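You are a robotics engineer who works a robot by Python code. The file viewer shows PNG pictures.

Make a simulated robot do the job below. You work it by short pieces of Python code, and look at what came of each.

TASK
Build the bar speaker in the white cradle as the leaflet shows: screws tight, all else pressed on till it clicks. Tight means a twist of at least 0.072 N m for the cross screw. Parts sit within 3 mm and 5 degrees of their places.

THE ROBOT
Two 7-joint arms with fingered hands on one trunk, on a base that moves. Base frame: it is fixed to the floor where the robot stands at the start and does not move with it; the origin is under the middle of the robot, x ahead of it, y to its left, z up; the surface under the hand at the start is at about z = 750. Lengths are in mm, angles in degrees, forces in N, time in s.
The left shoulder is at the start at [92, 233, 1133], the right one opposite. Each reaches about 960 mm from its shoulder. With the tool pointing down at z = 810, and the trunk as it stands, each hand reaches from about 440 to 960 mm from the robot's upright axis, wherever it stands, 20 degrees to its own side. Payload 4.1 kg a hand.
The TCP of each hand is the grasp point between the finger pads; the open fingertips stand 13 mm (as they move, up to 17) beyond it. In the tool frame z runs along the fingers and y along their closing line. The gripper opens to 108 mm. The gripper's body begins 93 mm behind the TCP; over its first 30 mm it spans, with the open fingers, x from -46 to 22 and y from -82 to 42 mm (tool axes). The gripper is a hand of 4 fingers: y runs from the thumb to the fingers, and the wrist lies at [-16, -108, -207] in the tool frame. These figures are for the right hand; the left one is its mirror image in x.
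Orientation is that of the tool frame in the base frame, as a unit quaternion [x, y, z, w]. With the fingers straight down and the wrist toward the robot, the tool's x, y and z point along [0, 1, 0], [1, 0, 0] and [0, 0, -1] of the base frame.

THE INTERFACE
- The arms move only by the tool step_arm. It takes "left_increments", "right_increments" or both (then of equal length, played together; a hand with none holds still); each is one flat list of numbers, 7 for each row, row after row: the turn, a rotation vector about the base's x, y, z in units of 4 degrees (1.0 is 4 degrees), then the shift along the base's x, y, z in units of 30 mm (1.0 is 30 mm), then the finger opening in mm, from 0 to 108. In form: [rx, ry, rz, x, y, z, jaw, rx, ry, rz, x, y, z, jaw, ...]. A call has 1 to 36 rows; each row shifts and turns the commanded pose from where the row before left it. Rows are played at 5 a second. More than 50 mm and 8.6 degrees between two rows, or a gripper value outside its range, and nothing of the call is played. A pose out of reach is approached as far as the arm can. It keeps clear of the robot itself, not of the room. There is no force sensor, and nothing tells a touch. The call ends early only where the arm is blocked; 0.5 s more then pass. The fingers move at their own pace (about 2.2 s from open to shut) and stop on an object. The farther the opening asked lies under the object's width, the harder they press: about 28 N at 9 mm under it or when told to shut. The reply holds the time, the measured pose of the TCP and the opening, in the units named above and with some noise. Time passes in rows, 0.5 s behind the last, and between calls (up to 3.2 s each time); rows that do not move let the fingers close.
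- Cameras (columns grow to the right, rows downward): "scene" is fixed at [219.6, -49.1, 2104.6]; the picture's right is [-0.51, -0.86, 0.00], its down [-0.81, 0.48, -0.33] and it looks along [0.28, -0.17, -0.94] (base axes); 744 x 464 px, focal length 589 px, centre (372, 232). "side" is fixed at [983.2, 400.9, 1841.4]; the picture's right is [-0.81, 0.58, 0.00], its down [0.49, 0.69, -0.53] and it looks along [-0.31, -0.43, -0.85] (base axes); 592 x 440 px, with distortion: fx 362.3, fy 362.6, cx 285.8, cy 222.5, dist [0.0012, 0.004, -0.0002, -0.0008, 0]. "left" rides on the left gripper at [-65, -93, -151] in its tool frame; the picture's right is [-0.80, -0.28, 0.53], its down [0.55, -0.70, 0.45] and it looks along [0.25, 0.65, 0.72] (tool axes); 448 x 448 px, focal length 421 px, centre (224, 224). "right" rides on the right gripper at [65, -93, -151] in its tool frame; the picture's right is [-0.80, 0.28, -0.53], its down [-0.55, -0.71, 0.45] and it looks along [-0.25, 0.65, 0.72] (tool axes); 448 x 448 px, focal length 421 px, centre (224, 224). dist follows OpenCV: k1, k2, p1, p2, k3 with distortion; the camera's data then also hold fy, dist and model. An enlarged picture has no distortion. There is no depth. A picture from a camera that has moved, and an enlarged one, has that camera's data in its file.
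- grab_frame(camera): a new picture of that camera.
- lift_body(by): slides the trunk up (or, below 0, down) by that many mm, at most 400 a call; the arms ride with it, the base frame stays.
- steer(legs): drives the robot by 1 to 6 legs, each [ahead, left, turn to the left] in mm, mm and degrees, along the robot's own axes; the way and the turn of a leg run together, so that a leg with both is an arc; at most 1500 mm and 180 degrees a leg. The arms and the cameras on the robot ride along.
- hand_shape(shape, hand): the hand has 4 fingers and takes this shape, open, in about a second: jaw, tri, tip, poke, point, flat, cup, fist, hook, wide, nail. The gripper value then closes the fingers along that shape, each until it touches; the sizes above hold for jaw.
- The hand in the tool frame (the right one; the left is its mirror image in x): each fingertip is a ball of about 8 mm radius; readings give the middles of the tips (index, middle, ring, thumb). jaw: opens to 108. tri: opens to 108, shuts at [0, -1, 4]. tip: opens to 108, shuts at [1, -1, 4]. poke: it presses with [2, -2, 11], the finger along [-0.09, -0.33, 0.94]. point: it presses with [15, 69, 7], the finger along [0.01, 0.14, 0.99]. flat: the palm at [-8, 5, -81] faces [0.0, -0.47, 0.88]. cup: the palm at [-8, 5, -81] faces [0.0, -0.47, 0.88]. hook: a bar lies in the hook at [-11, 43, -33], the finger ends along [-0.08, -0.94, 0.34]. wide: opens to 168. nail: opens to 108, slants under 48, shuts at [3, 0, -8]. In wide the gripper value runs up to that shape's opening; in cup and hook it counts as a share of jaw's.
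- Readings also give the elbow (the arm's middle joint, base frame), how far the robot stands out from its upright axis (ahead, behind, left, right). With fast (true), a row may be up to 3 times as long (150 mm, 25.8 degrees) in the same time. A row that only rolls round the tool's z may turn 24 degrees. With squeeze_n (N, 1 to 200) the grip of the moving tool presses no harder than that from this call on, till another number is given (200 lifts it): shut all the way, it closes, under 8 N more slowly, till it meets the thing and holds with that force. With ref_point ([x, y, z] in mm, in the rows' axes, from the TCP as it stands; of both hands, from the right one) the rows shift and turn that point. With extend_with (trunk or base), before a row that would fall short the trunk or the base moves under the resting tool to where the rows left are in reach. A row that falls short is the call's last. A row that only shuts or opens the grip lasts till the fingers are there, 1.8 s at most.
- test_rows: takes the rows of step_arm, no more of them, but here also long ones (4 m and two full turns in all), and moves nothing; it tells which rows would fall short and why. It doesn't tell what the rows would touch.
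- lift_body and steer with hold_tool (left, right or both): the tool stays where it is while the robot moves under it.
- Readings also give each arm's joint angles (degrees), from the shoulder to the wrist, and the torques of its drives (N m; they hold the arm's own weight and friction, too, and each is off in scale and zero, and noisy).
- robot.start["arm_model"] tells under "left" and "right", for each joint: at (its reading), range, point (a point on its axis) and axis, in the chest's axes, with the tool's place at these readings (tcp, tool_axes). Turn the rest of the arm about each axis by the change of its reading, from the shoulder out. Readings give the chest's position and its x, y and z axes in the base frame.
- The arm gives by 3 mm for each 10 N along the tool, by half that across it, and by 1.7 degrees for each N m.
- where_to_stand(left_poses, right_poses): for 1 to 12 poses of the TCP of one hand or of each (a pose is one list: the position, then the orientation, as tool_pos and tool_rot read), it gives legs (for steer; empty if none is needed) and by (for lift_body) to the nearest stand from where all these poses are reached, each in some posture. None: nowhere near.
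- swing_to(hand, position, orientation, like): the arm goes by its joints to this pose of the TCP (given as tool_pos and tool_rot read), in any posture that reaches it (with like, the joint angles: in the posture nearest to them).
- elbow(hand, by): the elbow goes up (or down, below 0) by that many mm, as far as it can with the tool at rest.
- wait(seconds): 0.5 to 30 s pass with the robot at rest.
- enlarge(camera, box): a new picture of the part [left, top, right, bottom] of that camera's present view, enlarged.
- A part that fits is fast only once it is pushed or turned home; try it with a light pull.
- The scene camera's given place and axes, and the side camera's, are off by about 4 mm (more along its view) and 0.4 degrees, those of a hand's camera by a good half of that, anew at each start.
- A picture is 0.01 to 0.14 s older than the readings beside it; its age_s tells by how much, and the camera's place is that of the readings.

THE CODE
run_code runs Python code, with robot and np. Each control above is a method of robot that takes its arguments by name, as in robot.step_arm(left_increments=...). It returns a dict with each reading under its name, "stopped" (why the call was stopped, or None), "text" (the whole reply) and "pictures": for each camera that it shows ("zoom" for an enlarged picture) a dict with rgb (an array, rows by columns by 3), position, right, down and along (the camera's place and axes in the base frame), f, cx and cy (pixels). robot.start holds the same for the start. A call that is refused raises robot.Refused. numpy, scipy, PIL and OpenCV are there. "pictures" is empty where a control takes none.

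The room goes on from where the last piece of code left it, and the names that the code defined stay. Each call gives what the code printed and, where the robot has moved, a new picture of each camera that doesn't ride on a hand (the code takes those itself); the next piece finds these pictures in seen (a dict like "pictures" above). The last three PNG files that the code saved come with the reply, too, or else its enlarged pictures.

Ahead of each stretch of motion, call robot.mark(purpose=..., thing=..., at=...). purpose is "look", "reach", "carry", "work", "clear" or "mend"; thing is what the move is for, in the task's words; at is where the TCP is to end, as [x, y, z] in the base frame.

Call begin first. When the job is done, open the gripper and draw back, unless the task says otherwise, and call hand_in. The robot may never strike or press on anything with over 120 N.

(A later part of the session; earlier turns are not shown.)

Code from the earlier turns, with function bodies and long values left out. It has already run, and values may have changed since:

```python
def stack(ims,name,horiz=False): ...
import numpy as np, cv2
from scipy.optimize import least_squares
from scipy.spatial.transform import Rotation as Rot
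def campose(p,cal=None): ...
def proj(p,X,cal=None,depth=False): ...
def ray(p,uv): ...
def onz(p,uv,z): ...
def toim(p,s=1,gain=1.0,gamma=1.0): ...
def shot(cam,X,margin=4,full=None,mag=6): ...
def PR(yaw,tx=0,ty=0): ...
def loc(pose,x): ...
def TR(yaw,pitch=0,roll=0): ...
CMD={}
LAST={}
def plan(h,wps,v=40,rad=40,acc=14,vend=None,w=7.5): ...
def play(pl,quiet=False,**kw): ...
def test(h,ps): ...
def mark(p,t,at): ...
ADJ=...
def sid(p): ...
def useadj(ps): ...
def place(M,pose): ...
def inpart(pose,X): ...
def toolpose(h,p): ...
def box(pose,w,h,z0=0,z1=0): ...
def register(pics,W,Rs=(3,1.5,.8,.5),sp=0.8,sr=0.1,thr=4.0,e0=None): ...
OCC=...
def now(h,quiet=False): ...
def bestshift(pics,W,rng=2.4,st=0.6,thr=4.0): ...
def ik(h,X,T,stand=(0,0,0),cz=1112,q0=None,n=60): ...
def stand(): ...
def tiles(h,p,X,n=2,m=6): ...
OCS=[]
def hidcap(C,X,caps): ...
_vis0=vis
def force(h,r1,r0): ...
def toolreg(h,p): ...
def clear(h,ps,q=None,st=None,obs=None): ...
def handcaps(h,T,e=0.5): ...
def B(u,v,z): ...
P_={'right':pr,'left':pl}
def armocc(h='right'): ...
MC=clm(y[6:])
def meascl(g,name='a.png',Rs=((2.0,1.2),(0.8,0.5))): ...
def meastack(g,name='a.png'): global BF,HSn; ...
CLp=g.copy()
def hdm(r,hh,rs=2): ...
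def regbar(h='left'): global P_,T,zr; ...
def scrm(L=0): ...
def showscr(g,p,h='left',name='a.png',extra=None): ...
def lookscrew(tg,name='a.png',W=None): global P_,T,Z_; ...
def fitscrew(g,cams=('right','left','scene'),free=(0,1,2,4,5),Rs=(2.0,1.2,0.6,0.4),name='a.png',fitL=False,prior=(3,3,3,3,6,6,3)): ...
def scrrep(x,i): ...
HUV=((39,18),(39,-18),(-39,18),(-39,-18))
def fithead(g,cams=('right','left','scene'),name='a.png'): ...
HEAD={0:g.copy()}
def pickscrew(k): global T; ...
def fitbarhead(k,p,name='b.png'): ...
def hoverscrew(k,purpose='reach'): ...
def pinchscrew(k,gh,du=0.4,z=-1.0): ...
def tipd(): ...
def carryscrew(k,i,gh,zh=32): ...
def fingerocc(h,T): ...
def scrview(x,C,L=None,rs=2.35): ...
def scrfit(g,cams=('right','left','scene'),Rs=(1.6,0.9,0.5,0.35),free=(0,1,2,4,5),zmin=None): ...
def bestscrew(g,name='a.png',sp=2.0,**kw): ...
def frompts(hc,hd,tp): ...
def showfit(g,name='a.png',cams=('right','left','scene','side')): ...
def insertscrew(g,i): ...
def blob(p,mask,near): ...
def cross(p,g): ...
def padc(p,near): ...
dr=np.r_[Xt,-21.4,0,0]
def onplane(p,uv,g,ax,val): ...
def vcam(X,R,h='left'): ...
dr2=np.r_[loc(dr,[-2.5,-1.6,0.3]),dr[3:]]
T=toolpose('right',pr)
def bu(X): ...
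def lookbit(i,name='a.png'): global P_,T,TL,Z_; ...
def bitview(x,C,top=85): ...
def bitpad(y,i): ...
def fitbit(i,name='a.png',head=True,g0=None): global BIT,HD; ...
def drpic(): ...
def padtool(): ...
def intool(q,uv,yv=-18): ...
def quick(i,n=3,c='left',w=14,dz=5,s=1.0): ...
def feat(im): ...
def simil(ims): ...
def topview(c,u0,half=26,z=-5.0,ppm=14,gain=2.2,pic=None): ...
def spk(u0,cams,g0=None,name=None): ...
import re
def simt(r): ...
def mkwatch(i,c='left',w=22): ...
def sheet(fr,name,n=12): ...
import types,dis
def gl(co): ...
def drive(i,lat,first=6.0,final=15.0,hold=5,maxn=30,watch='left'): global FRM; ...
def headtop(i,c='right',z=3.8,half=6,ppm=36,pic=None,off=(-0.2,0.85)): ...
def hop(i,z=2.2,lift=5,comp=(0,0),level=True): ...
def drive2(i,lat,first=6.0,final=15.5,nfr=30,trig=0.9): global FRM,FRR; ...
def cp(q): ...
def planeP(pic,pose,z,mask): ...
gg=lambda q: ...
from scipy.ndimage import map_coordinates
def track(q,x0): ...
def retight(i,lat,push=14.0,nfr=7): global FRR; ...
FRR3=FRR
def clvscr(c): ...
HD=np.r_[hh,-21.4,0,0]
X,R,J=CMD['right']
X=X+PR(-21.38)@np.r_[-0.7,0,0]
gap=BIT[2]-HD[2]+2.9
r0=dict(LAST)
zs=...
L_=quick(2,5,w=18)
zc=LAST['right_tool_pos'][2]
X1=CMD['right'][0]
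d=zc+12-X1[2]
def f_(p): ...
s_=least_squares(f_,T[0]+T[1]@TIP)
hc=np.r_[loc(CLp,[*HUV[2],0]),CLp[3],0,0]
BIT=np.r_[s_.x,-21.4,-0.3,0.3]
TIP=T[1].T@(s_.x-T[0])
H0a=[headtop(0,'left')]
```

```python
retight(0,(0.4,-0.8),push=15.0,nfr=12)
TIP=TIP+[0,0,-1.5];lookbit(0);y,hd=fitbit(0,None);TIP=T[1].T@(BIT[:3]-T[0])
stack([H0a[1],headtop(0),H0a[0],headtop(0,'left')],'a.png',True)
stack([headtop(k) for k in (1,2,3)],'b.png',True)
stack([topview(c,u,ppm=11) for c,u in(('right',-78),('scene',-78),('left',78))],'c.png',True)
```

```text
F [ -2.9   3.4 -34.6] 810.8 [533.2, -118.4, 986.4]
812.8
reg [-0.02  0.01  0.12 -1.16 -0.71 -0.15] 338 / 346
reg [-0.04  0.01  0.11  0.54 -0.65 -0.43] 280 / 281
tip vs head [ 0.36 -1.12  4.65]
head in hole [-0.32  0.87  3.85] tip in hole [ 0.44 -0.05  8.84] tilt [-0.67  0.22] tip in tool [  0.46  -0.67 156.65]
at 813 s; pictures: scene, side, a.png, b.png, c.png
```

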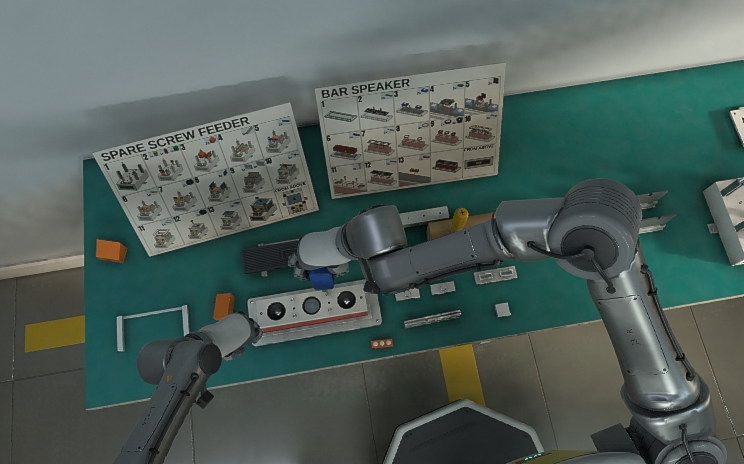

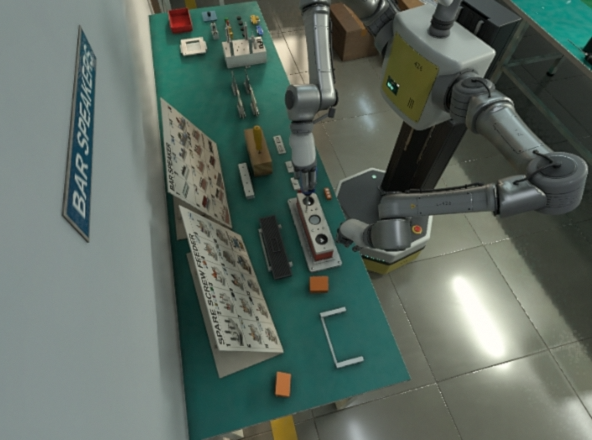

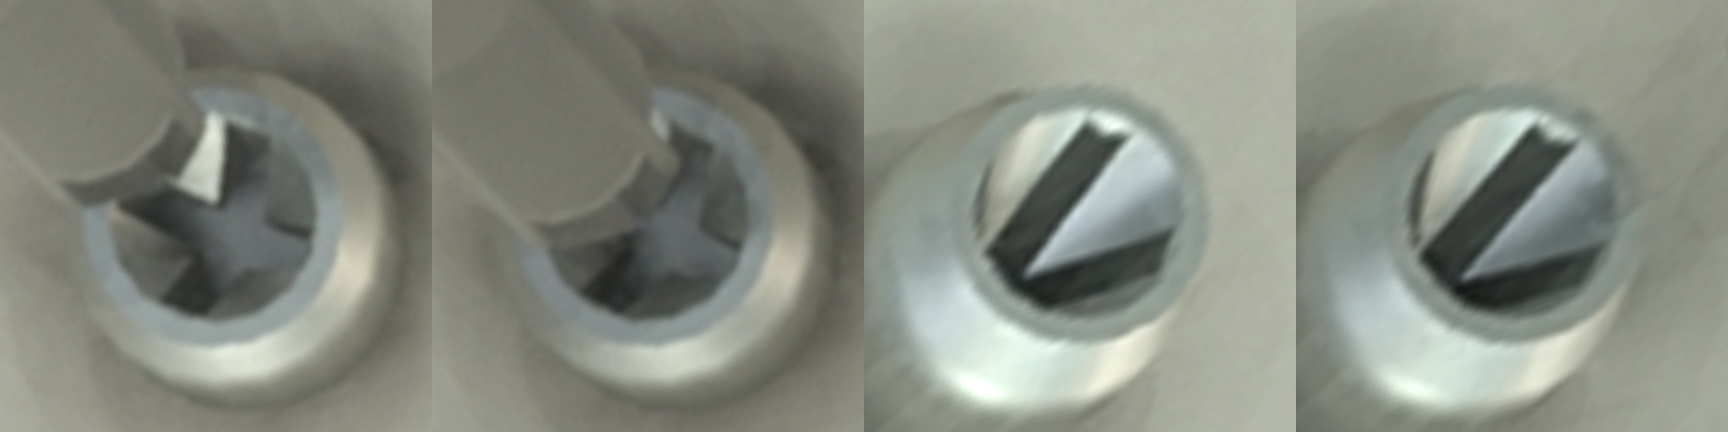

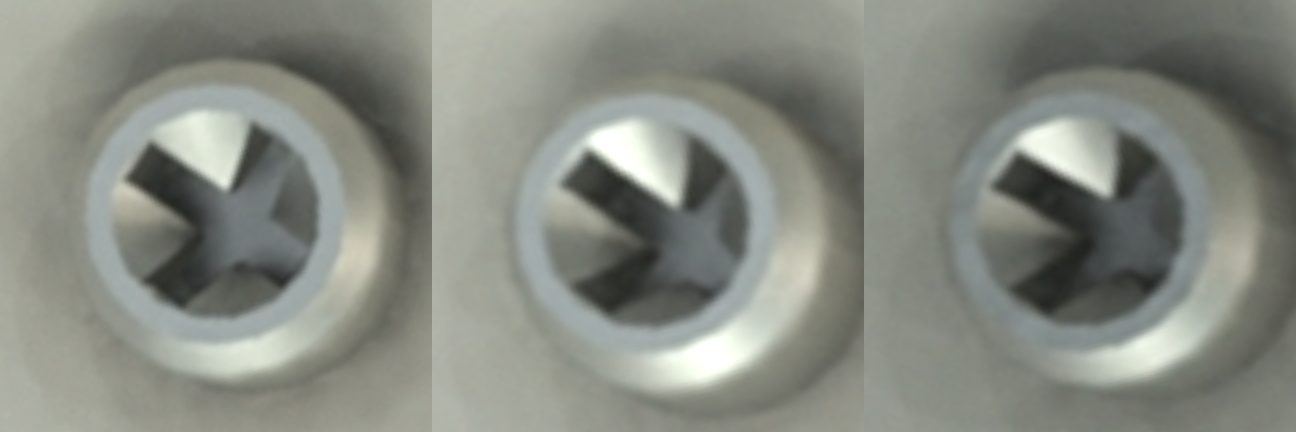

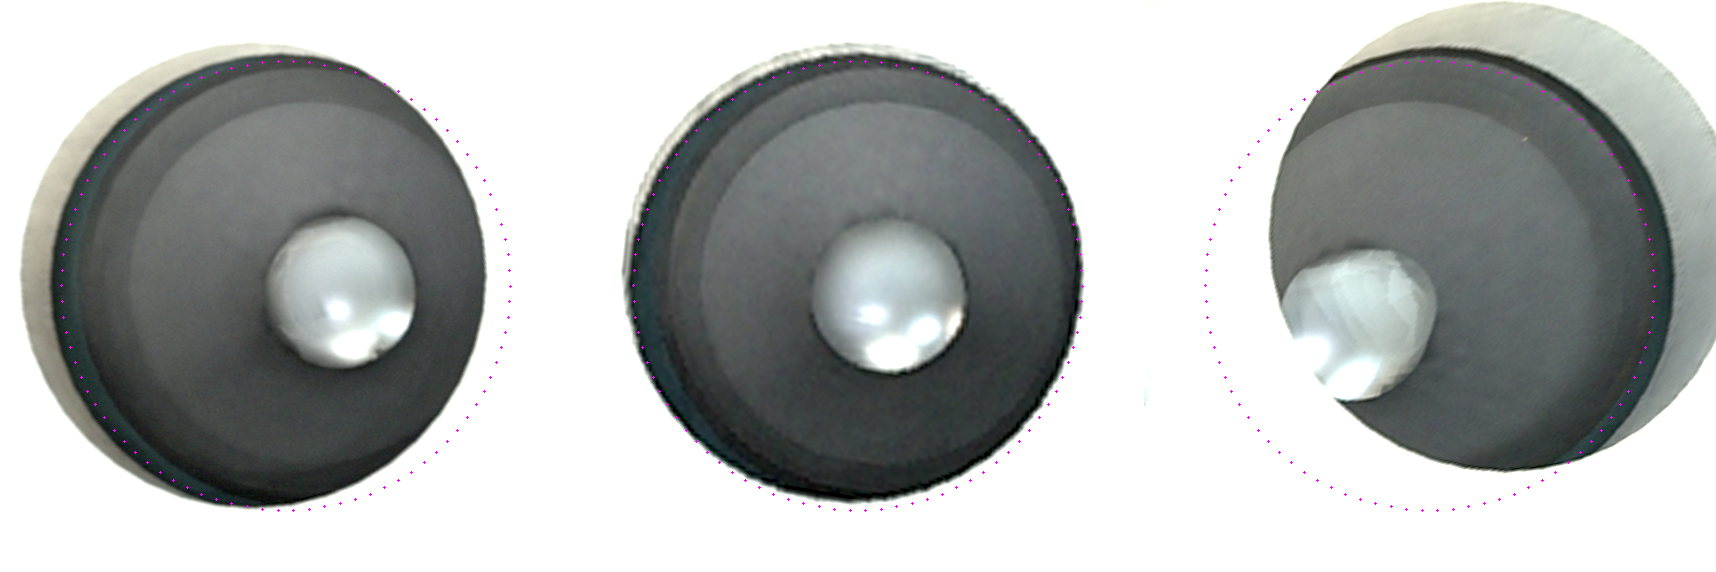

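```python
def edgeline(q,a,b,R=7):
    g=cv2.GaussianBlur(q['rgb'][...,2].astype(np.float64),(0,0),1.0);a=np.array(a,float);b=np.array(b,float);d=(b-a)/np.linalg.norm(b-a);n=np.array([-d[1],d[0]]);P=[]
    s=np.arange(-R,R+0.01,0.25)
    for t in np.linspace(0,1,40):
        c=a+(b-a)*t;v=map_coordinates(g,((c+s[:,None]*n)[:,::-1]-0.5).T,order=1);gr=np.abs(np.gradient(v));j=gr.argmax();w=np.clip(gr-0.5*gr[j],0,None)*(np.abs(s-s[j])<2.5);P.append(c+n*(w@s/w.sum()))
    P=np.array(P)
    for it in range(2):
        m=P.mean(0);u=np.linalg.svd(P-m)[2];r=(P-m)@u[1];P=P[np.abs(r)<max(2.5*r.std(),0.1)]
    u0=u[0]*np.sign(u[0]@d);return m-30*u0,m+30*u0
def dryaw(q):
    im=q['rgb'].astype(float);m=(im.max(2)<42)&(im[...,2]<im[...,0]+12);m[:, :290]=False;m[:150]=False
    n,lab,st,ce=cv2.connectedComponentsWithStats(m.astype(np.uint8));i=lab[225,370];ys,xs=np.nonzero(lab==i);j=xs.argmin();c=np.array([xs[j]-1.0,ys[j]+0.5])
    L1=edgeline(q,c+[8,3.4],c+[78,33],4);L2=edgeline(q,c+[8,-4.6],c+[125,-72],4)
    p=dict(q);p['cam']='right';X0,R0=toolpose('right',p);n1=np.cross(*(ray(p,np.array(L1))@R0));n2=np.cross(*(ray(p,np.array(L2))@R0))
    d2=np.cross(n2,[0,1,0]);d2/=d2[2];d1=np.cross(n1,d2);d1/=d1[0];return np.degrees(np.arctan(d1[1])),np.degrees(np.arctan(d2[0]))
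for nm,S in(('screw3',FRR3),('screw0',FRR)):
    o=np.array([dryaw(q) for q in S]);print(nm,'yaw',(o[:,0]-o[0,0]).round(2).tolist());print('  tilt',(o[:,1]-o[0,1]).round(2).tolist())
```

```text
screw3 yaw [0.0, 0.07, -0.34, -0.34, -0.35, -0.36, -0.38, 0.04, -0.19, -1.9, -0.44, -0.31, -1.77, -0.56, -0.34, -0.29, -1.04, -0.34, -1.31, -0.79, -0.49, -1.19, -0.42]
  tilt [0.0, -0.29, -0.27, -0.26, -0.31, -0.32, -0.3, -0.28, -0.24, -0.34, -0.33, -0.17, -0.21, -0.25, -0.31, -0.11, -0.28, -0.24, -0.28, -0.29, -0.27, -0.28, 0.14]
screw0 yaw [0.0, 0.17, 0.23, -0.57, 0.06, 0.24, 0.17, 0.16, -0.82, 0.48, 0.25, -0.14, 0.13, 0.1]
  tilt [0.0, -0.47, -0.49, -0.32, -0.47, -0.48, -0.5, -0.51, -0.52, -0.47, -0.61, -0.56, -0.54, -0.18]
at 813 s; pictures: none, as the robot has not moved
```

```python
X,R,J=CMD['right'];tip=BIT[:3];Q=PR(BIT[3],0,0)@PR(*BIT[3:6]).T;Rv=Q@R
Rz=lambda a:Rot.from_euler('z',a,degrees=True).as_matrix()
hole=np.array([474.9,-516.6,818.0]);Rh=Rz(13.6)@Rv
tipc=lambda P,Rn:np.asarray(P,float)-Rn@TIP
ps=plan('right',[(X+[0,0,22],R,0),(tipc(B(60,535,858),Rz(4)@Rv),Rz(4)@Rv,0),(tipc(B(300,568,846),Rz(11)@Rv),Rz(11)@Rv,0),(tipc(hole+[0,0,22],Rh),Rh,0),(tipc(hole+[0,0,10],Rh),Rh,0)],v=32,rad=22)
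for p in ps: print(bu(p[0]+p[1]@TIP).round(1))
t=test('right',ps);print(t);clear('right',ps)
assert 'every row is in reach' in str(t)
mark('carry','power screwdriver',ps[-1][0]-[0,0,72])
r=play({'right':ps},True)
pr=now('right');T=toolpose('right',pr);Hh=np.r_[hole,-21.4,0,0]
zr=shot('right',box(Hh,24,24,-2,45),full=pr);zs=shot('scene',box(Hh,24,24,-2,45))
stack([toim(zr,2,1.5),toim(zs,2,1.5).crop((300,0,1200,896))],'a.png',True)
print(proj(zr,hole)*2,proj(zr,T[0]+T[1]@TIP+[0,0,9.1])*2)
```

```text
[-82.1 535.  852.6]
[-61.8 535.  861.3]
[-31.4 535.  860.4]
[ -1.  535.  859.6]
[ 29.3 535.  858.8]
[ 59.7 535.8 857.9]
[ 89.7 539.1 856.5]
[119.6 543.2 855. ]
[149.5 547.3 853.5]
[179.5 551.4 852. ]
[209.4 555.5 850.5]
[239.3 559.6 849. ]
[269.3 563.7 847.5]
[296.7 574.2 845.6]
[304.4 602.8 842.7]
[307.6 627.6 839.8]
[307.9 630.5 828. ]
every row is in reach
right fingertips at the last pose, as now bent (base frame): [[478.0, -491.0, 980.0], [496.0, -496.0, 979.0], [503.0, -531.0, 1054.0], [470.0, -543.0, 980.0]]
clear {'yellow': (46, 5, 16), 'blue': (-10, 5, 16), 'leaf1': (238, 5, 0), 'leaf2': (164, 5, 16)} q [ 84.  77. -76. 112. 121. -53. -33.] err 0.0 margin 32 elbow [ 152. -779. 1234.]
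now right [ 476.55 -516.11  984.3 ] [68.71 -0.09  0.85] cam-read [ 0.9   0.79 -1.01] now-cmd [-0.81  0.95 -0.34]
[330.84 532.11] [417.73 447.18]
at 817 s; pictures: scene, side, a.png
```

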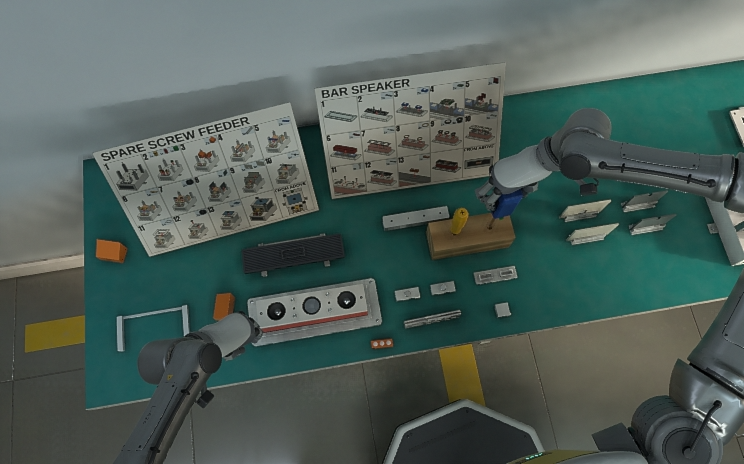

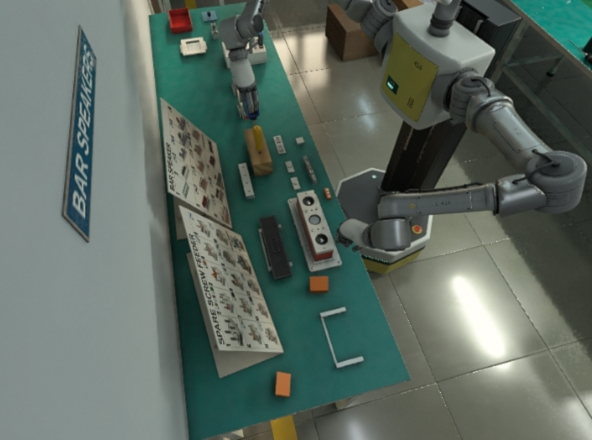

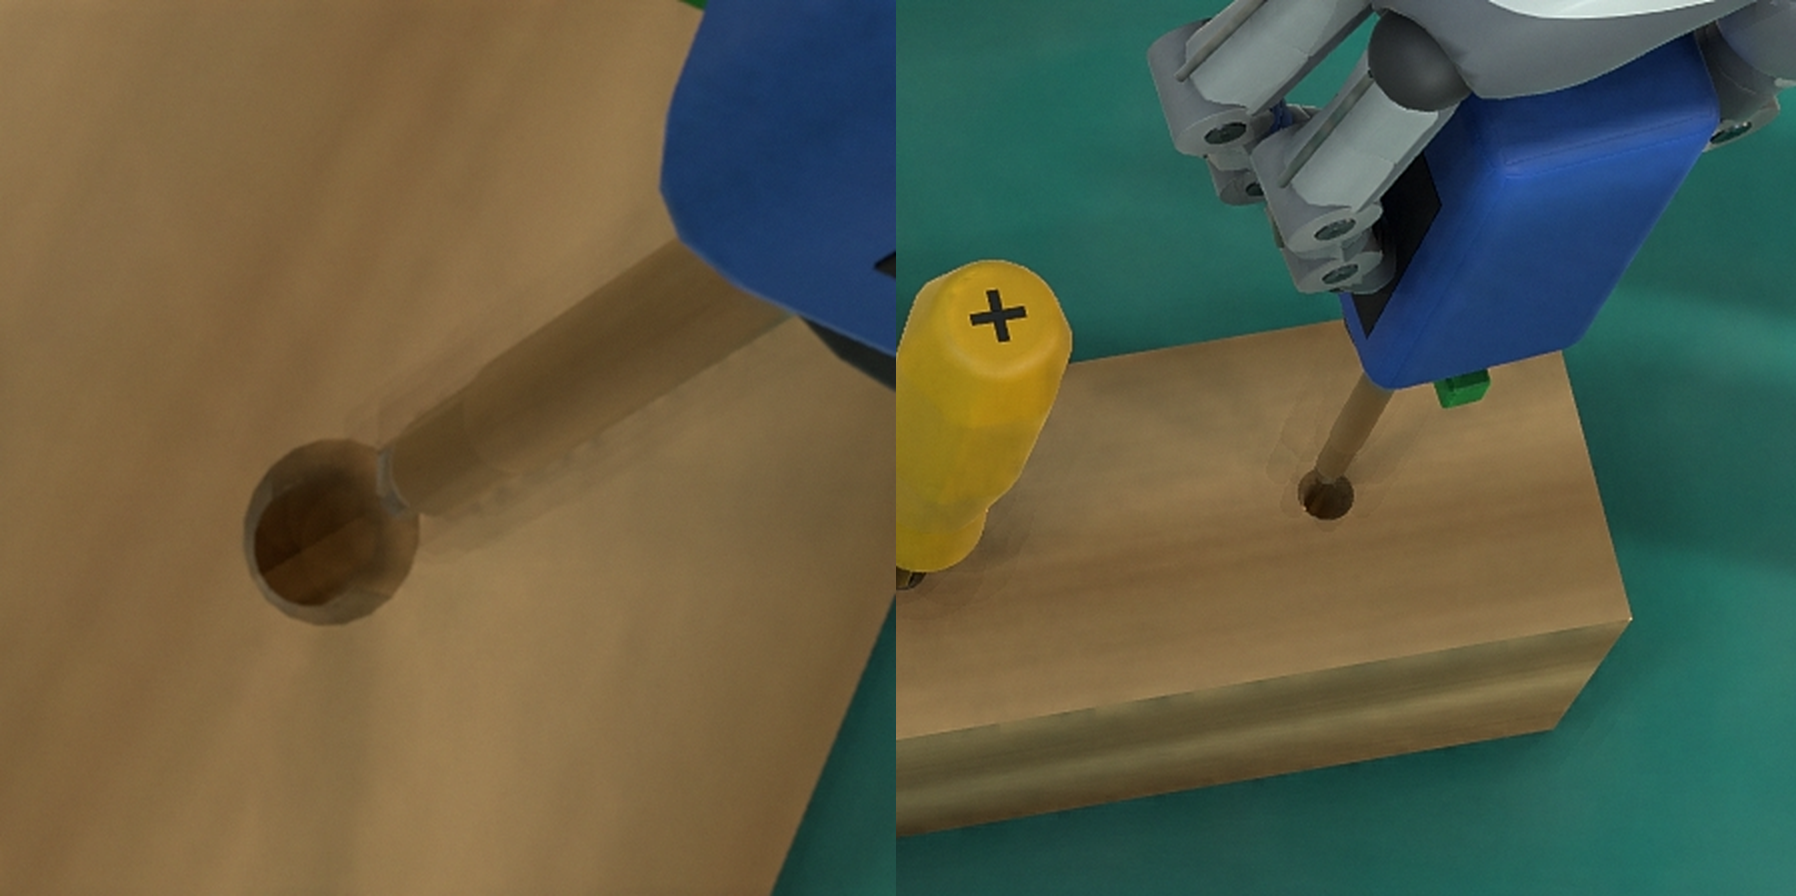

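```python
sh=onz(zr,np.array([425,470])/2,(T[0]+T[1]@TIP)[2]+9.1);print('shoulder-hole (right cam)',sh-hole,'pred',T[0]+T[1]@TIP-hole)
hs_=onz(zs,np.array([1326-596,497])/2,818);ts_=onz(zs,np.array([1331-596,466])/2,(T[0]+T[1]@TIP)[2]+9.1);print('scene',ts_-hs_)
d=-np.r_[((sh-hole)[:2]*0.6+(ts_-hs_)[:2]*0.4),0];X,R,J=CMD['right'];dz=(T[0]+T[1]@TIP)[2]-757.0;print(d,dz)
ps=[(X+d-[0,0,z],R,0) for z in (3,10,20,33,46,57,65,dz)]
t=test('right',ps);print(t);assert 'every row is in reach' in str(t)
r0=dict(LAST);r=play({'right':ps},True);print(force('right',LAST,r0))
pr=now('right');T=toolpose('right',pr)
toim(pr,2,1.3).save('a.png')
stack([toim(shot(c,box(dr,90,90,-160,20)),1.2,1.3) for c in ('scene','side')],'b.png',True)
zr=shot('right',box(dr,60,60,-140,5),full=pr)
pc_=padc(zr,loc(dr2,[20,-5,-60]));print(onplane(zr,pc_,dr2,0,20).round(1)[:6])
```

```text
shoulder-hole (right cam) [-0.07  0.28 18.26] pred [-0.66  1.53  9.16]
scene [ 1.09  2.21 18.26]
[-0.39 -1.05 -0.  ] 70.16117004992122
every row is in reach
right fingertips at the last pose, as now bent (base frame): [[477.0, -492.0, 909.0], [496.0, -497.0, 909.0], [502.0, -532.0, 984.0], [470.0, -544.0, 910.0]]
[ 1.15 -1.21  2.59]
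now right [ 476.97 -518.02  912.9 ] [68.67 -0.13  0.79] cam-read [-2.25  1.37 -0.6 ] now-cmd [ 0.01  0.09 -1.58]
[[ 20.   -0.7 -32.5]
 [ 20.  -11.7 -34.9]
 [ 20.  -10.8 -98.8]
 [ 20.    4.7 -95.7]
 [ 20.    0.7 -88.3]
 [ 20.    3.  -78.8]]
at 819 s; pictures: scene, side, a.png, b.png
```

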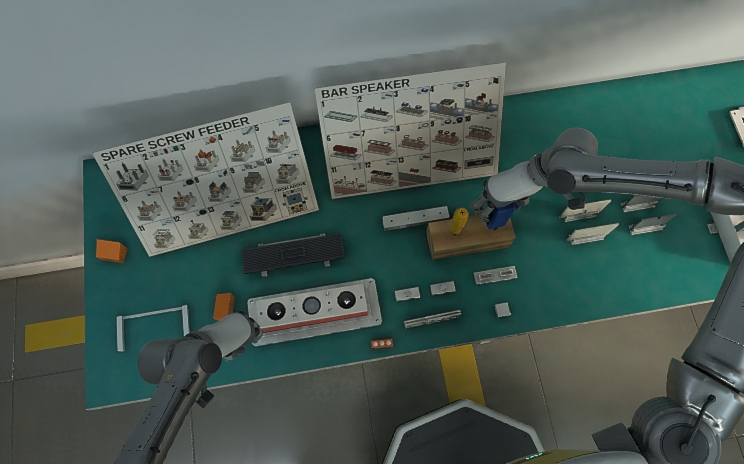

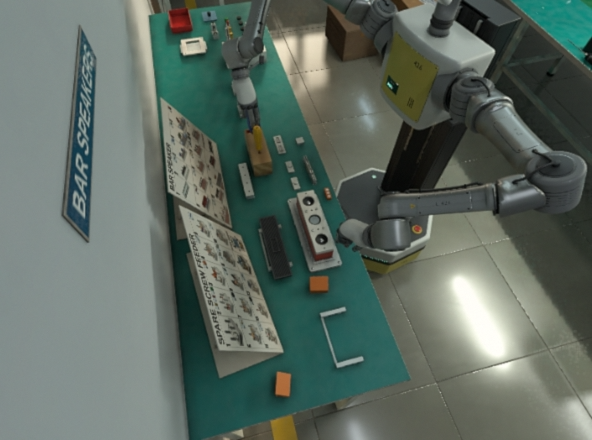

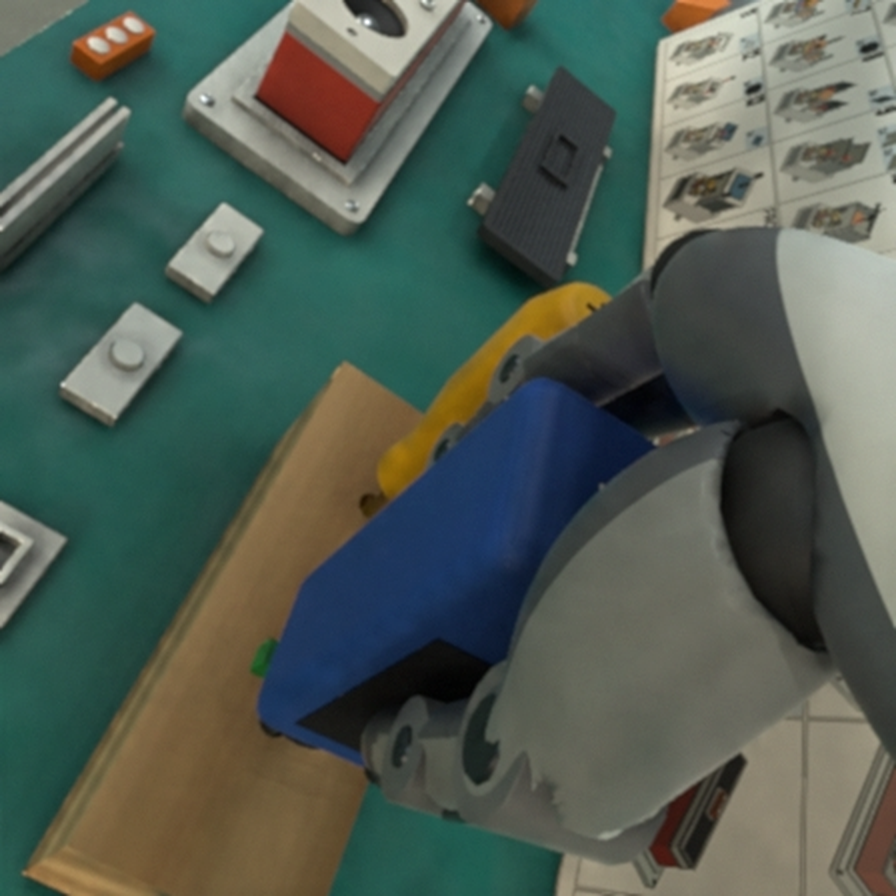

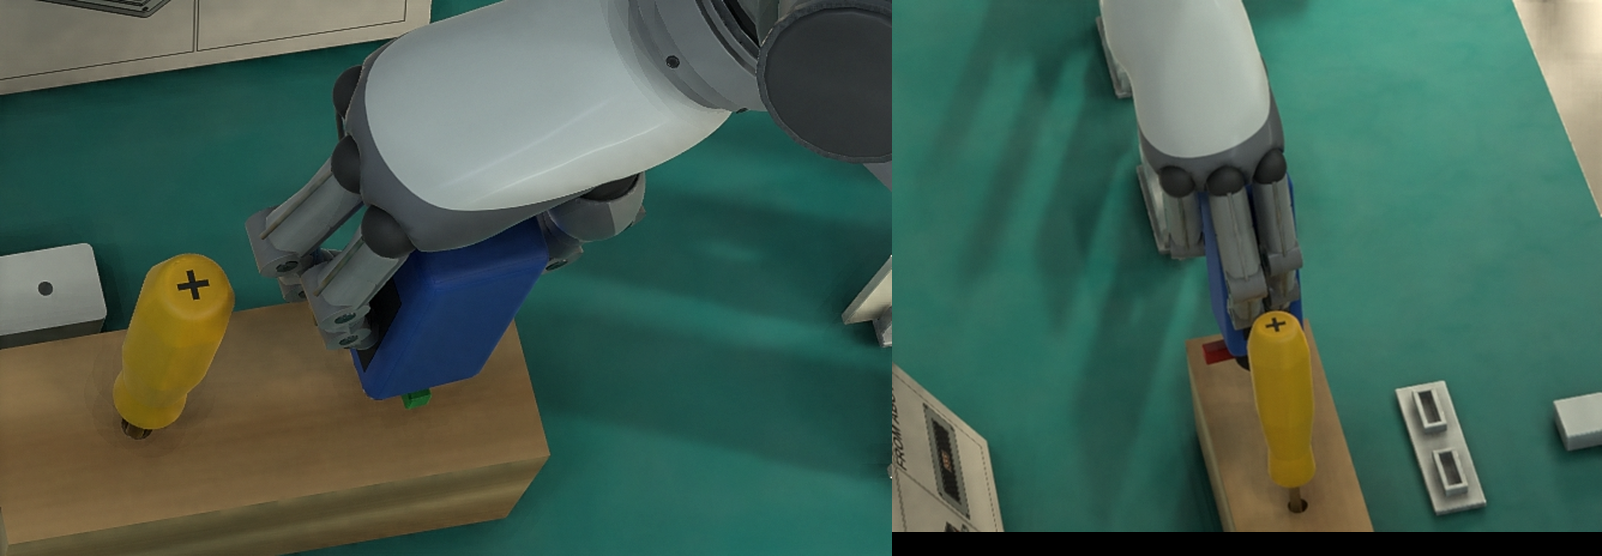

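```python
X,R,J=CMD['right']
Xr=loc(CLp,(145,-72,42));Rr=TR(40)
ps=[(X,R,44),(X+[0,0,1],R,54)]
CM0=CMD['right'];CMD['right']=(X+[0,0,1],R,54)
ps2=plan('right',[(X+[0,0,88],R,56),(B(230,560,1000),TR(58),52),(B(110,490,945),TR(47),44),(Xr,Rr,34)],v=34,rad=22)
CMD['right']=CM0;ps=ps+ps2
for p in ps: print(bu(p[0]).round(1),round(np.degrees(np.arctan2(p[1][1,1],p[1][0,1])),1),round(p[2],1))
t=test('right',ps);print(t);clear('right',ps)
print(vcam(Xr,Rr,'right')(box(CLp,240,60,0,0)[::2]))
```

```text
[308.6 633.  914.5] 68.6 44
[308.6 633.  915.5] 68.6 54
[308.6 633.  929.4] 68.6 54.3
[308.6 633.  957.3] 68.6 55.0
[307.3 631.8 991. ] 68.6 55.8
[ 285.7  611.8 1001.8] 65.5 54.8
[ 260.9  588.6 1001. ] 62.2 53.6
[235.8 565.9 999.4] 58.8 52.3
[208.9 547.6 990.3] 56.1 50.6
[181.6 531.7 977.8] 53.6 48.8
[154.4 515.8 965.3] 51.1 47.0
[127.1 499.9 952.8] 48.6 45.1
[100.9 485.2 937.1] 46.3 42.9
[ 76.6 472.5 917.2] 44.3 40.2
[ 52.4 459.8 897.1] 42.4 37.4
[ 32.5 449.4 880.5] 40.8 35.1
[ 22.5 444.2 872.2] 40.0 34.0
every row is in reach
right fingertips at the last pose, as now bent (base frame): [[418.0, -159.0, 867.0], [432.0, -173.0, 867.0], [420.0, -206.0, 942.0], [387.0, -201.0, 868.0]]
clear {'yellow': (17, 5, 0), 'blue': (-60, 5, 0), 'leaf1': (312, 5, 16), 'leaf2': (146, 5, 0)} q [ 78.  35. -88. 131.  38. -66.  74.] err 0.0 margin 13 elbow [ 330. -605. 1107.]
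(array([[196.,  25.],
       [252.,  50.],
       [237., 294.],
       [311., 300.]]), array([359., 390., 249., 281.]))
at 819 s; pictures: scene, side
```

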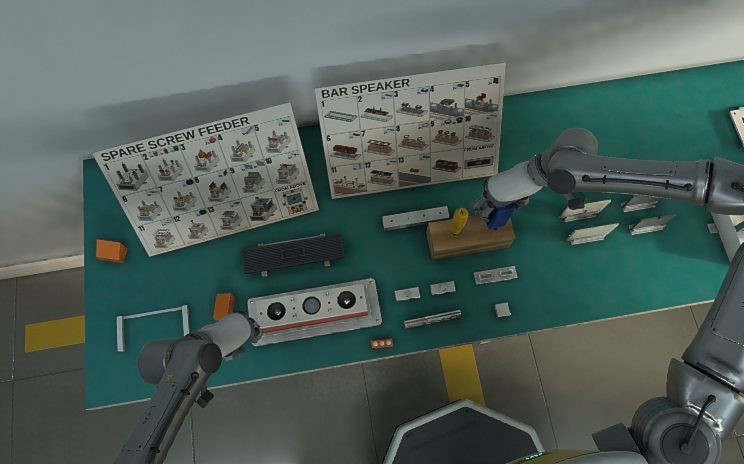

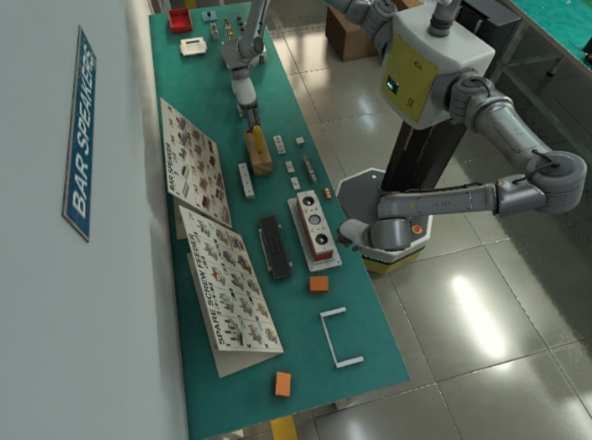

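```python
hp=np.array([(165,300),(195,235),(215,190),(245,150),(325,125),(340,108),(448,120),(448,448),(160,448)],np.float32)
pts=loc(CLp,[(a,b,c) for a in np.linspace(-120,120,9) for b in(-30,30) for c in(0,20)])
st,cz=stand();q0=np.array(LAST['right_joint angles'],float);res_=[]
for u in (130,150,170,190):
  for v in (-70,-50,-30):
    for z in (45,70,100):
      for yw in (25,35,45,55):
        Xr=loc(CLp,(u,v,z));Rr=TR(yw);uv,dp=vcam(Xr,Rr,'right')(pts)
        vis=[(4<a<444 and 4<b<444 and cv2.pointPolygonTest(hp,(float(a),float(b)),False)<0) for a,b in uv]
        if np.mean(vis)>=0.88:
            q,e,mg,el=ik('right',Xr,Rr,st,cz,q0=np.array([78,35,-88,131,38,-66,74.]),n=15)
            if e<0.5:res_.append((round(np.mean(vis),2),round(mg),int(dp.mean()),u,v,z,yw))
res_.sort(key=lambda a:(-a[0],a[2]));print(res_[:30])
```

```text
[(np.float64(0.92), 11, 320, 170, -30, 100, 25), (np.float64(0.92), 9, 344, 190, -30, 100, 35), (np.float64(0.89), 16, 308, 130, -30, 100, 25), (np.float64(0.89), 13, 314, 150, -30, 100, 25), (np.float64(0.89), 8, 326, 190, -30, 100, 25), (np.float64(0.89), 11, 336, 170, -30, 100, 35)]
at 819 s; pictures: none, as the robot has not moved
```

```python
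res_=[]
for u in (130,160,190,220,250):
  for v in (-60,-30,0,30):
    for z in (45,70,100):
      for yw in (15,25,35,45,55):
        Xr=loc(CLp,(u,v,z));Rr=TR(yw);uv,dp=vcam(Xr,Rr,'right')(pts)
        vis=[(4<a<444 and 4<b<444 and cv2.pointPolygonTest(hp,(float(a),float(b)),False)<0) for a,b in uv]
        if np.mean(vis)>=0.88:
            q,e,mg,el=ik('right',Xr,Rr,st,cz,q0=np.array([78,35,-88,131,38,-66,74.]),n=15)
            if e<0.5:res_.append((float(round(np.mean(vis),2)),round(mg),int(dp.mean()),u,v,z,yw))
res_.sort(key=lambda a:(-a[0],a[2]));print(res_[:40])
```

```text
[(1.0, 25, 286, 130, 30, 100, 35), (1.0, 26, 300, 130, 30, 100, 45), (1.0, 28, 313, 130, 30, 100, 55), (1.0, 23, 315, 160, 30, 100, 45), (1.0, 25, 330, 160, 30, 100, 55), (1.0, 21, 348, 190, 30, 100, 55), (0.97, 21, 298, 160, 30, 100, 35), (0.97, 19, 330, 190, 30, 100, 45), (0.97, 18, 365, 220, 30, 100, 55), (0.94, 26, 264, 130, 30, 70, 35), (0.94, 27, 279, 130, 30, 70, 45), (0.94, 29, 292, 130, 30, 70, 55), (0.94, 25, 309, 160, 30, 70, 55), (0.94, 17, 315, 160, 0, 100, 35), (0.94, 22, 326, 190, 30, 70, 55), (0.94, 13, 327, 190, 0, 100, 35), (0.94, 15, 345, 190, 0, 100, 45), (0.94, 10, 394, 250, 0, 100, 55), (0.92, 20, 289, 130, 0, 100, 25), (0.92, 23, 294, 160, 30, 70, 45), (0.92, 16, 299, 160, 0, 100, 25), (0.92, 12, 317, 160, -30, 100, 25), (0.92, 18, 330, 160, 0, 100, 45), (0.92, 9, 344, 190, -30, 100, 35), (0.92, 11, 360, 220, 0, 100, 45), (0.92, 13, 377, 220, 0, 100, 55), (0.92, 15, 382, 250, 30, 100, 55), (0.89, 22, 277, 160, 30, 70, 35), (0.89, 21, 303, 130, 0, 100, 35), (0.89, 16, 308, 130, -30, 100, 25), (0.89, 18, 311, 190, 30, 100, 35), (0.89, 8, 326, 190, -30, 100, 25), (0.89, 13, 332, 160, -30, 100, 35), (0.89, 19, 343, 220, 30, 70, 55), (0.89, 16, 346, 220, 30, 100, 45), (0.89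, 6, 357, 220, -30, 100, 35)]
at 819 s; pictures: none, as the robot has not moved
```

```python
X,R,J=CMD['right']
Xr=loc(CLp,(160,28,98));Rr=TR(45)
ps=[(X,R,44),(X+[0,0,1],R,54)]
CM0=CMD['right'];CMD['right']=(X+[0,0,1],R,54)
ps2=plan('right',[(X+[0,0,93],R,56),(B(225,572,1003),TR(59),52),(Xr,Rr,34)],v=34,rad=20)
CMD['right']=CM0;ps=ps+ps2
for p in ps: print(bu(p[0]).round(1),round(np.degrees(np.arctan2(p[1][1,1],p[1][0,1])),1),round(p[2],1))
t=test('right',ps);print(t);assert 'every row is in reach' in str(t)
mark('clear','power screwdriver',Xr)
r=play({'right':ps},True)
def lookcl():
    global P_,T,TL,Z_
    P_={c:now(c,True) for c in ('right','left')};TL=toolpose('left',P_['left']);T=toolpose('right',P_['right']);Z_={}
    Wm=place(MC,CLp);X=box(CLp,245,66,-12,2)
    for c in ('right','left'):
        Z_[c]=tiles(c,P_[c],X,3);pics=Z_[c]+[P_[c]]
        OCS[:]=handcaps('left',TL,1)+handcaps('right',T,1)+(armocc('left')[1:4] if c=='right' else []);OCC[:]=[]
        e=register(pics,Wm,e0=bestshift(pics,Wm,rng=3.6,st=0.6),Rs=(1.0,0.6,0.4),sp=1.5);ADJ[sid(pics[0])]=e;useadj(pics)
    T=toolreg('right',P_['right']);TL=toolreg('left',P_['left']);OCS[:]=[]
lookcl()
stack([toim(P_['right'],2,1.2),toim(P_['left'],2,1.2)],'a.png',True)
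stack([toim(shot(c,box(dr,190,90,-160,20)),1.2,1.3) for c in ('scene','side')],'b.png',True)
stack([topview(c,u,ppm=11) for c,u in(('right',-78),('scene',-78),('right',78))],'c.png',True)
```

```text
[308.6 633.  914.5] 68.6 44
[308.6 633.  915.5] 68.6 54
[308.6 633.  929.5] 68.6 54.3
[308.6 633.  957.4] 68.6 54.9
[308.4 632.9 991.4] 68.6 55.7
[ 287.7  617.8 1006.4] 66.2 55.0
[ 260.3  597.7 1004.9] 63.1 53.7
[ 232.6  578.2 1003. ] 59.9 52.4
[201.7 568.5 993.7] 57.3 49.8
[170.5 563.8 981.3] 54.9 46.7
[139.2 559.1 968.9] 52.6 43.7
[107.9 554.4 956.4] 50.2 40.7
[ 76.6 549.7 944. ] 47.9 37.7
[ 50.9 545.9 933.8] 46.0 35.2
[ 38.  543.9 928.7] 45.0 34.0
every row is in reach
right fingertips at the last pose, as now bent (base frame): [[503.0, -210.0, 924.0], [518.0, -222.0, 924.0], [509.0, -256.0, 999.0], [476.0, -254.0, 925.0]]
Traceback (most recent call last):
  File "code505", line 20, in <module>
    lookcl()
    ~~~~~~^^
  File "code505", line 18, in lookcl
    e=register(pics,Wm,e0=bestshift(pics,Wm,rng=3.6,st=0.6),Rs=(1.0,0.6,0.4),sp=1.5);ADJ[sid(pics[0])]=e;useadj(pics)
                          ~~~~~~~~~^^^^^^^^^^^^^^^^^^^^^^^^
  File "code63", line 6, in bestshift
    q.pop('adj',None);ok=vis(q,W);uv,z=proj(q,W[:,:3],depth=True);h,w=q['rgb'].shape[:2]
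                         ~~~^^^^^
TypeError: 'list' object is not callable
at 824 s; pictures: scene, side, 5976_zoom.png, 5977_zoom.png, 5978_zoom.png
```

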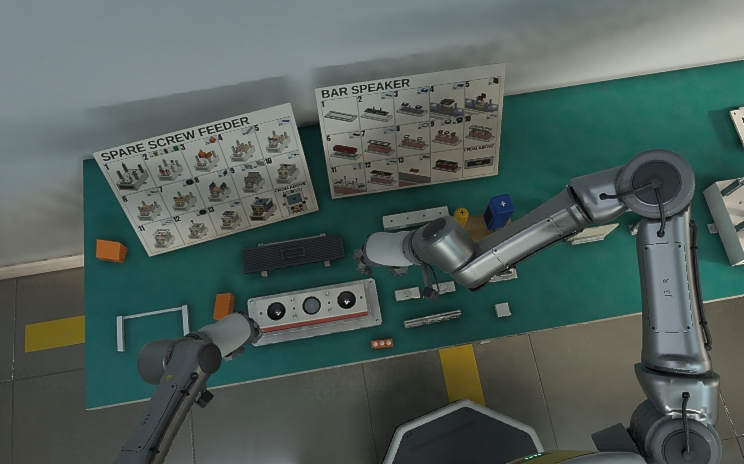

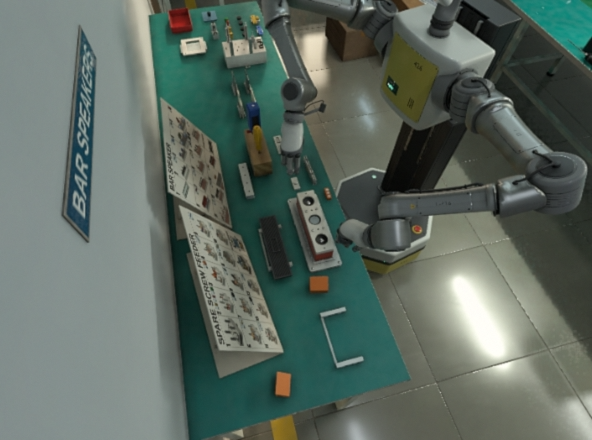

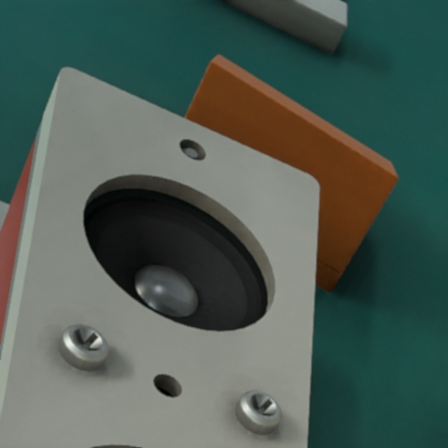

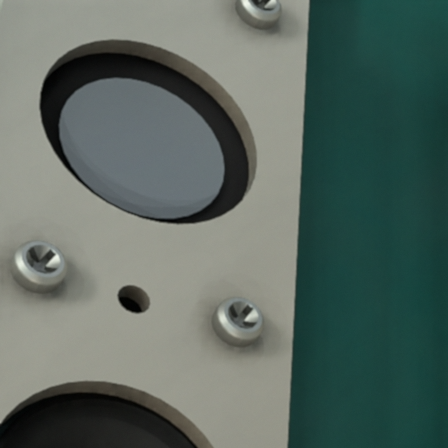

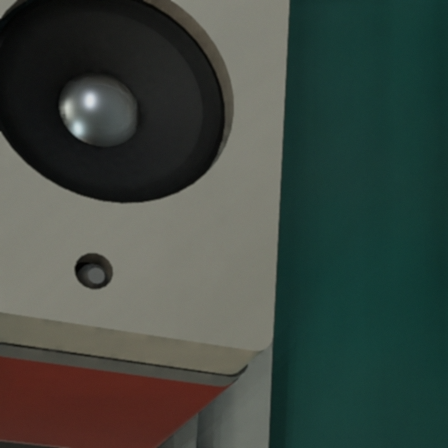

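```python
import linecache
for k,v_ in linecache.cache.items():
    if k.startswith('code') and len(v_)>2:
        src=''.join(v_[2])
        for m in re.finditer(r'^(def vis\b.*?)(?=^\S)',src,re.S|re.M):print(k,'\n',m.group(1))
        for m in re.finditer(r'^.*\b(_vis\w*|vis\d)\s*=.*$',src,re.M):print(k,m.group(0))
defs=set()
for k,v_ in linecache.cache.items():
    if k.startswith('code') and len(v_)>2:defs|=set(re.findall(r'^def (\w+)',''.join(v_[2]),re.M))
print('no longer functions:',[d_ for d_ in defs if not callable(globals().get(d_))])
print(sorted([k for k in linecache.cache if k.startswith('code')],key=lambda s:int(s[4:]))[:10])
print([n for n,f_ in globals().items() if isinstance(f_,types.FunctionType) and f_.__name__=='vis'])
```

```text
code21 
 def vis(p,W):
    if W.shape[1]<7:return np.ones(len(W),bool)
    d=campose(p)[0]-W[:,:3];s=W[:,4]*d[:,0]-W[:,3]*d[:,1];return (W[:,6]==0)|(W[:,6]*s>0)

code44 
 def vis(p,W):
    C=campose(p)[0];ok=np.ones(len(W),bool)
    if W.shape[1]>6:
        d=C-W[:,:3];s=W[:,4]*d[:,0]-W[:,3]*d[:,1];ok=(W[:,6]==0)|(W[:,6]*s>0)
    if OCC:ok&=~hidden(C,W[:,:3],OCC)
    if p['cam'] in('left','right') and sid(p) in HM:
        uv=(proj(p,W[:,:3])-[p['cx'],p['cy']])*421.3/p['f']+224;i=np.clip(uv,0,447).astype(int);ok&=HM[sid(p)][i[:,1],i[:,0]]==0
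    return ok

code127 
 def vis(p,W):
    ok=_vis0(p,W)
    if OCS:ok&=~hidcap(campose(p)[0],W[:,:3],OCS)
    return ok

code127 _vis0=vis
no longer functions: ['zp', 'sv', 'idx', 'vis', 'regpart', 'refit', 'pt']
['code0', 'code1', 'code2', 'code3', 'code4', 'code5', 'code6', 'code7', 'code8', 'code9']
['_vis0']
at 824 s; pictures: none, as the robot has not moved
```

```python
def vis(p,W):
    ok=_vis0(p,W)
    if OCS:ok&=~hidcap(campose(p)[0],W[:,:3],OCS)
    return ok
bad=[]
for n_,f_ in list(globals().items()):
    if isinstance(f_,types.FunctionType) and f_.__globals__ is globals():
        u_=gl(f_.__code__)&{'zp','sv','idx','regpart','pt','st','cz','hp','pts','uv','dp','el','mg','u','z','hole','sh','ref','E','poly','im','xx','yy','E2','Ps','I0','piv','grp','g0','gm','Pc','Pr','X0','R0','tip','p0','e0','zs','gap','hh','s_','f_','nm','S','o','Rz','Rv','Rh','q0','Xr','Rr','yw','hs_','ts_','src','m'}
        if u_:bad.append((n_,u_))
print(bad)
lookcl()
stack([toim(P_['right'],2,1.2),toim(P_['left'],2,1.2)],'a.png',True)
stack([toim(shot(c,box(dr,190,90,-160,20)),1.2,1.3) for c in ('scene','side')],'b.png',True)
stack([topview(c,u,ppm=11) for c,u in(('right',-78),('scene',-78),('right',78))],'c.png',True)
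```

```text
[('cp', {'ref'}), ('track', {'p0', 'piv', 'I0', 'Ps', 'grp'})]
reg [-0.08 -0.    0.13 -0.03 -1.19  0.33] 397 / 403
reg [-0.07 -0.    0.1  -0.14 -0.08  1.53] 286 / 289
at 824 s; pictures: a.png, b.png, c.png
```

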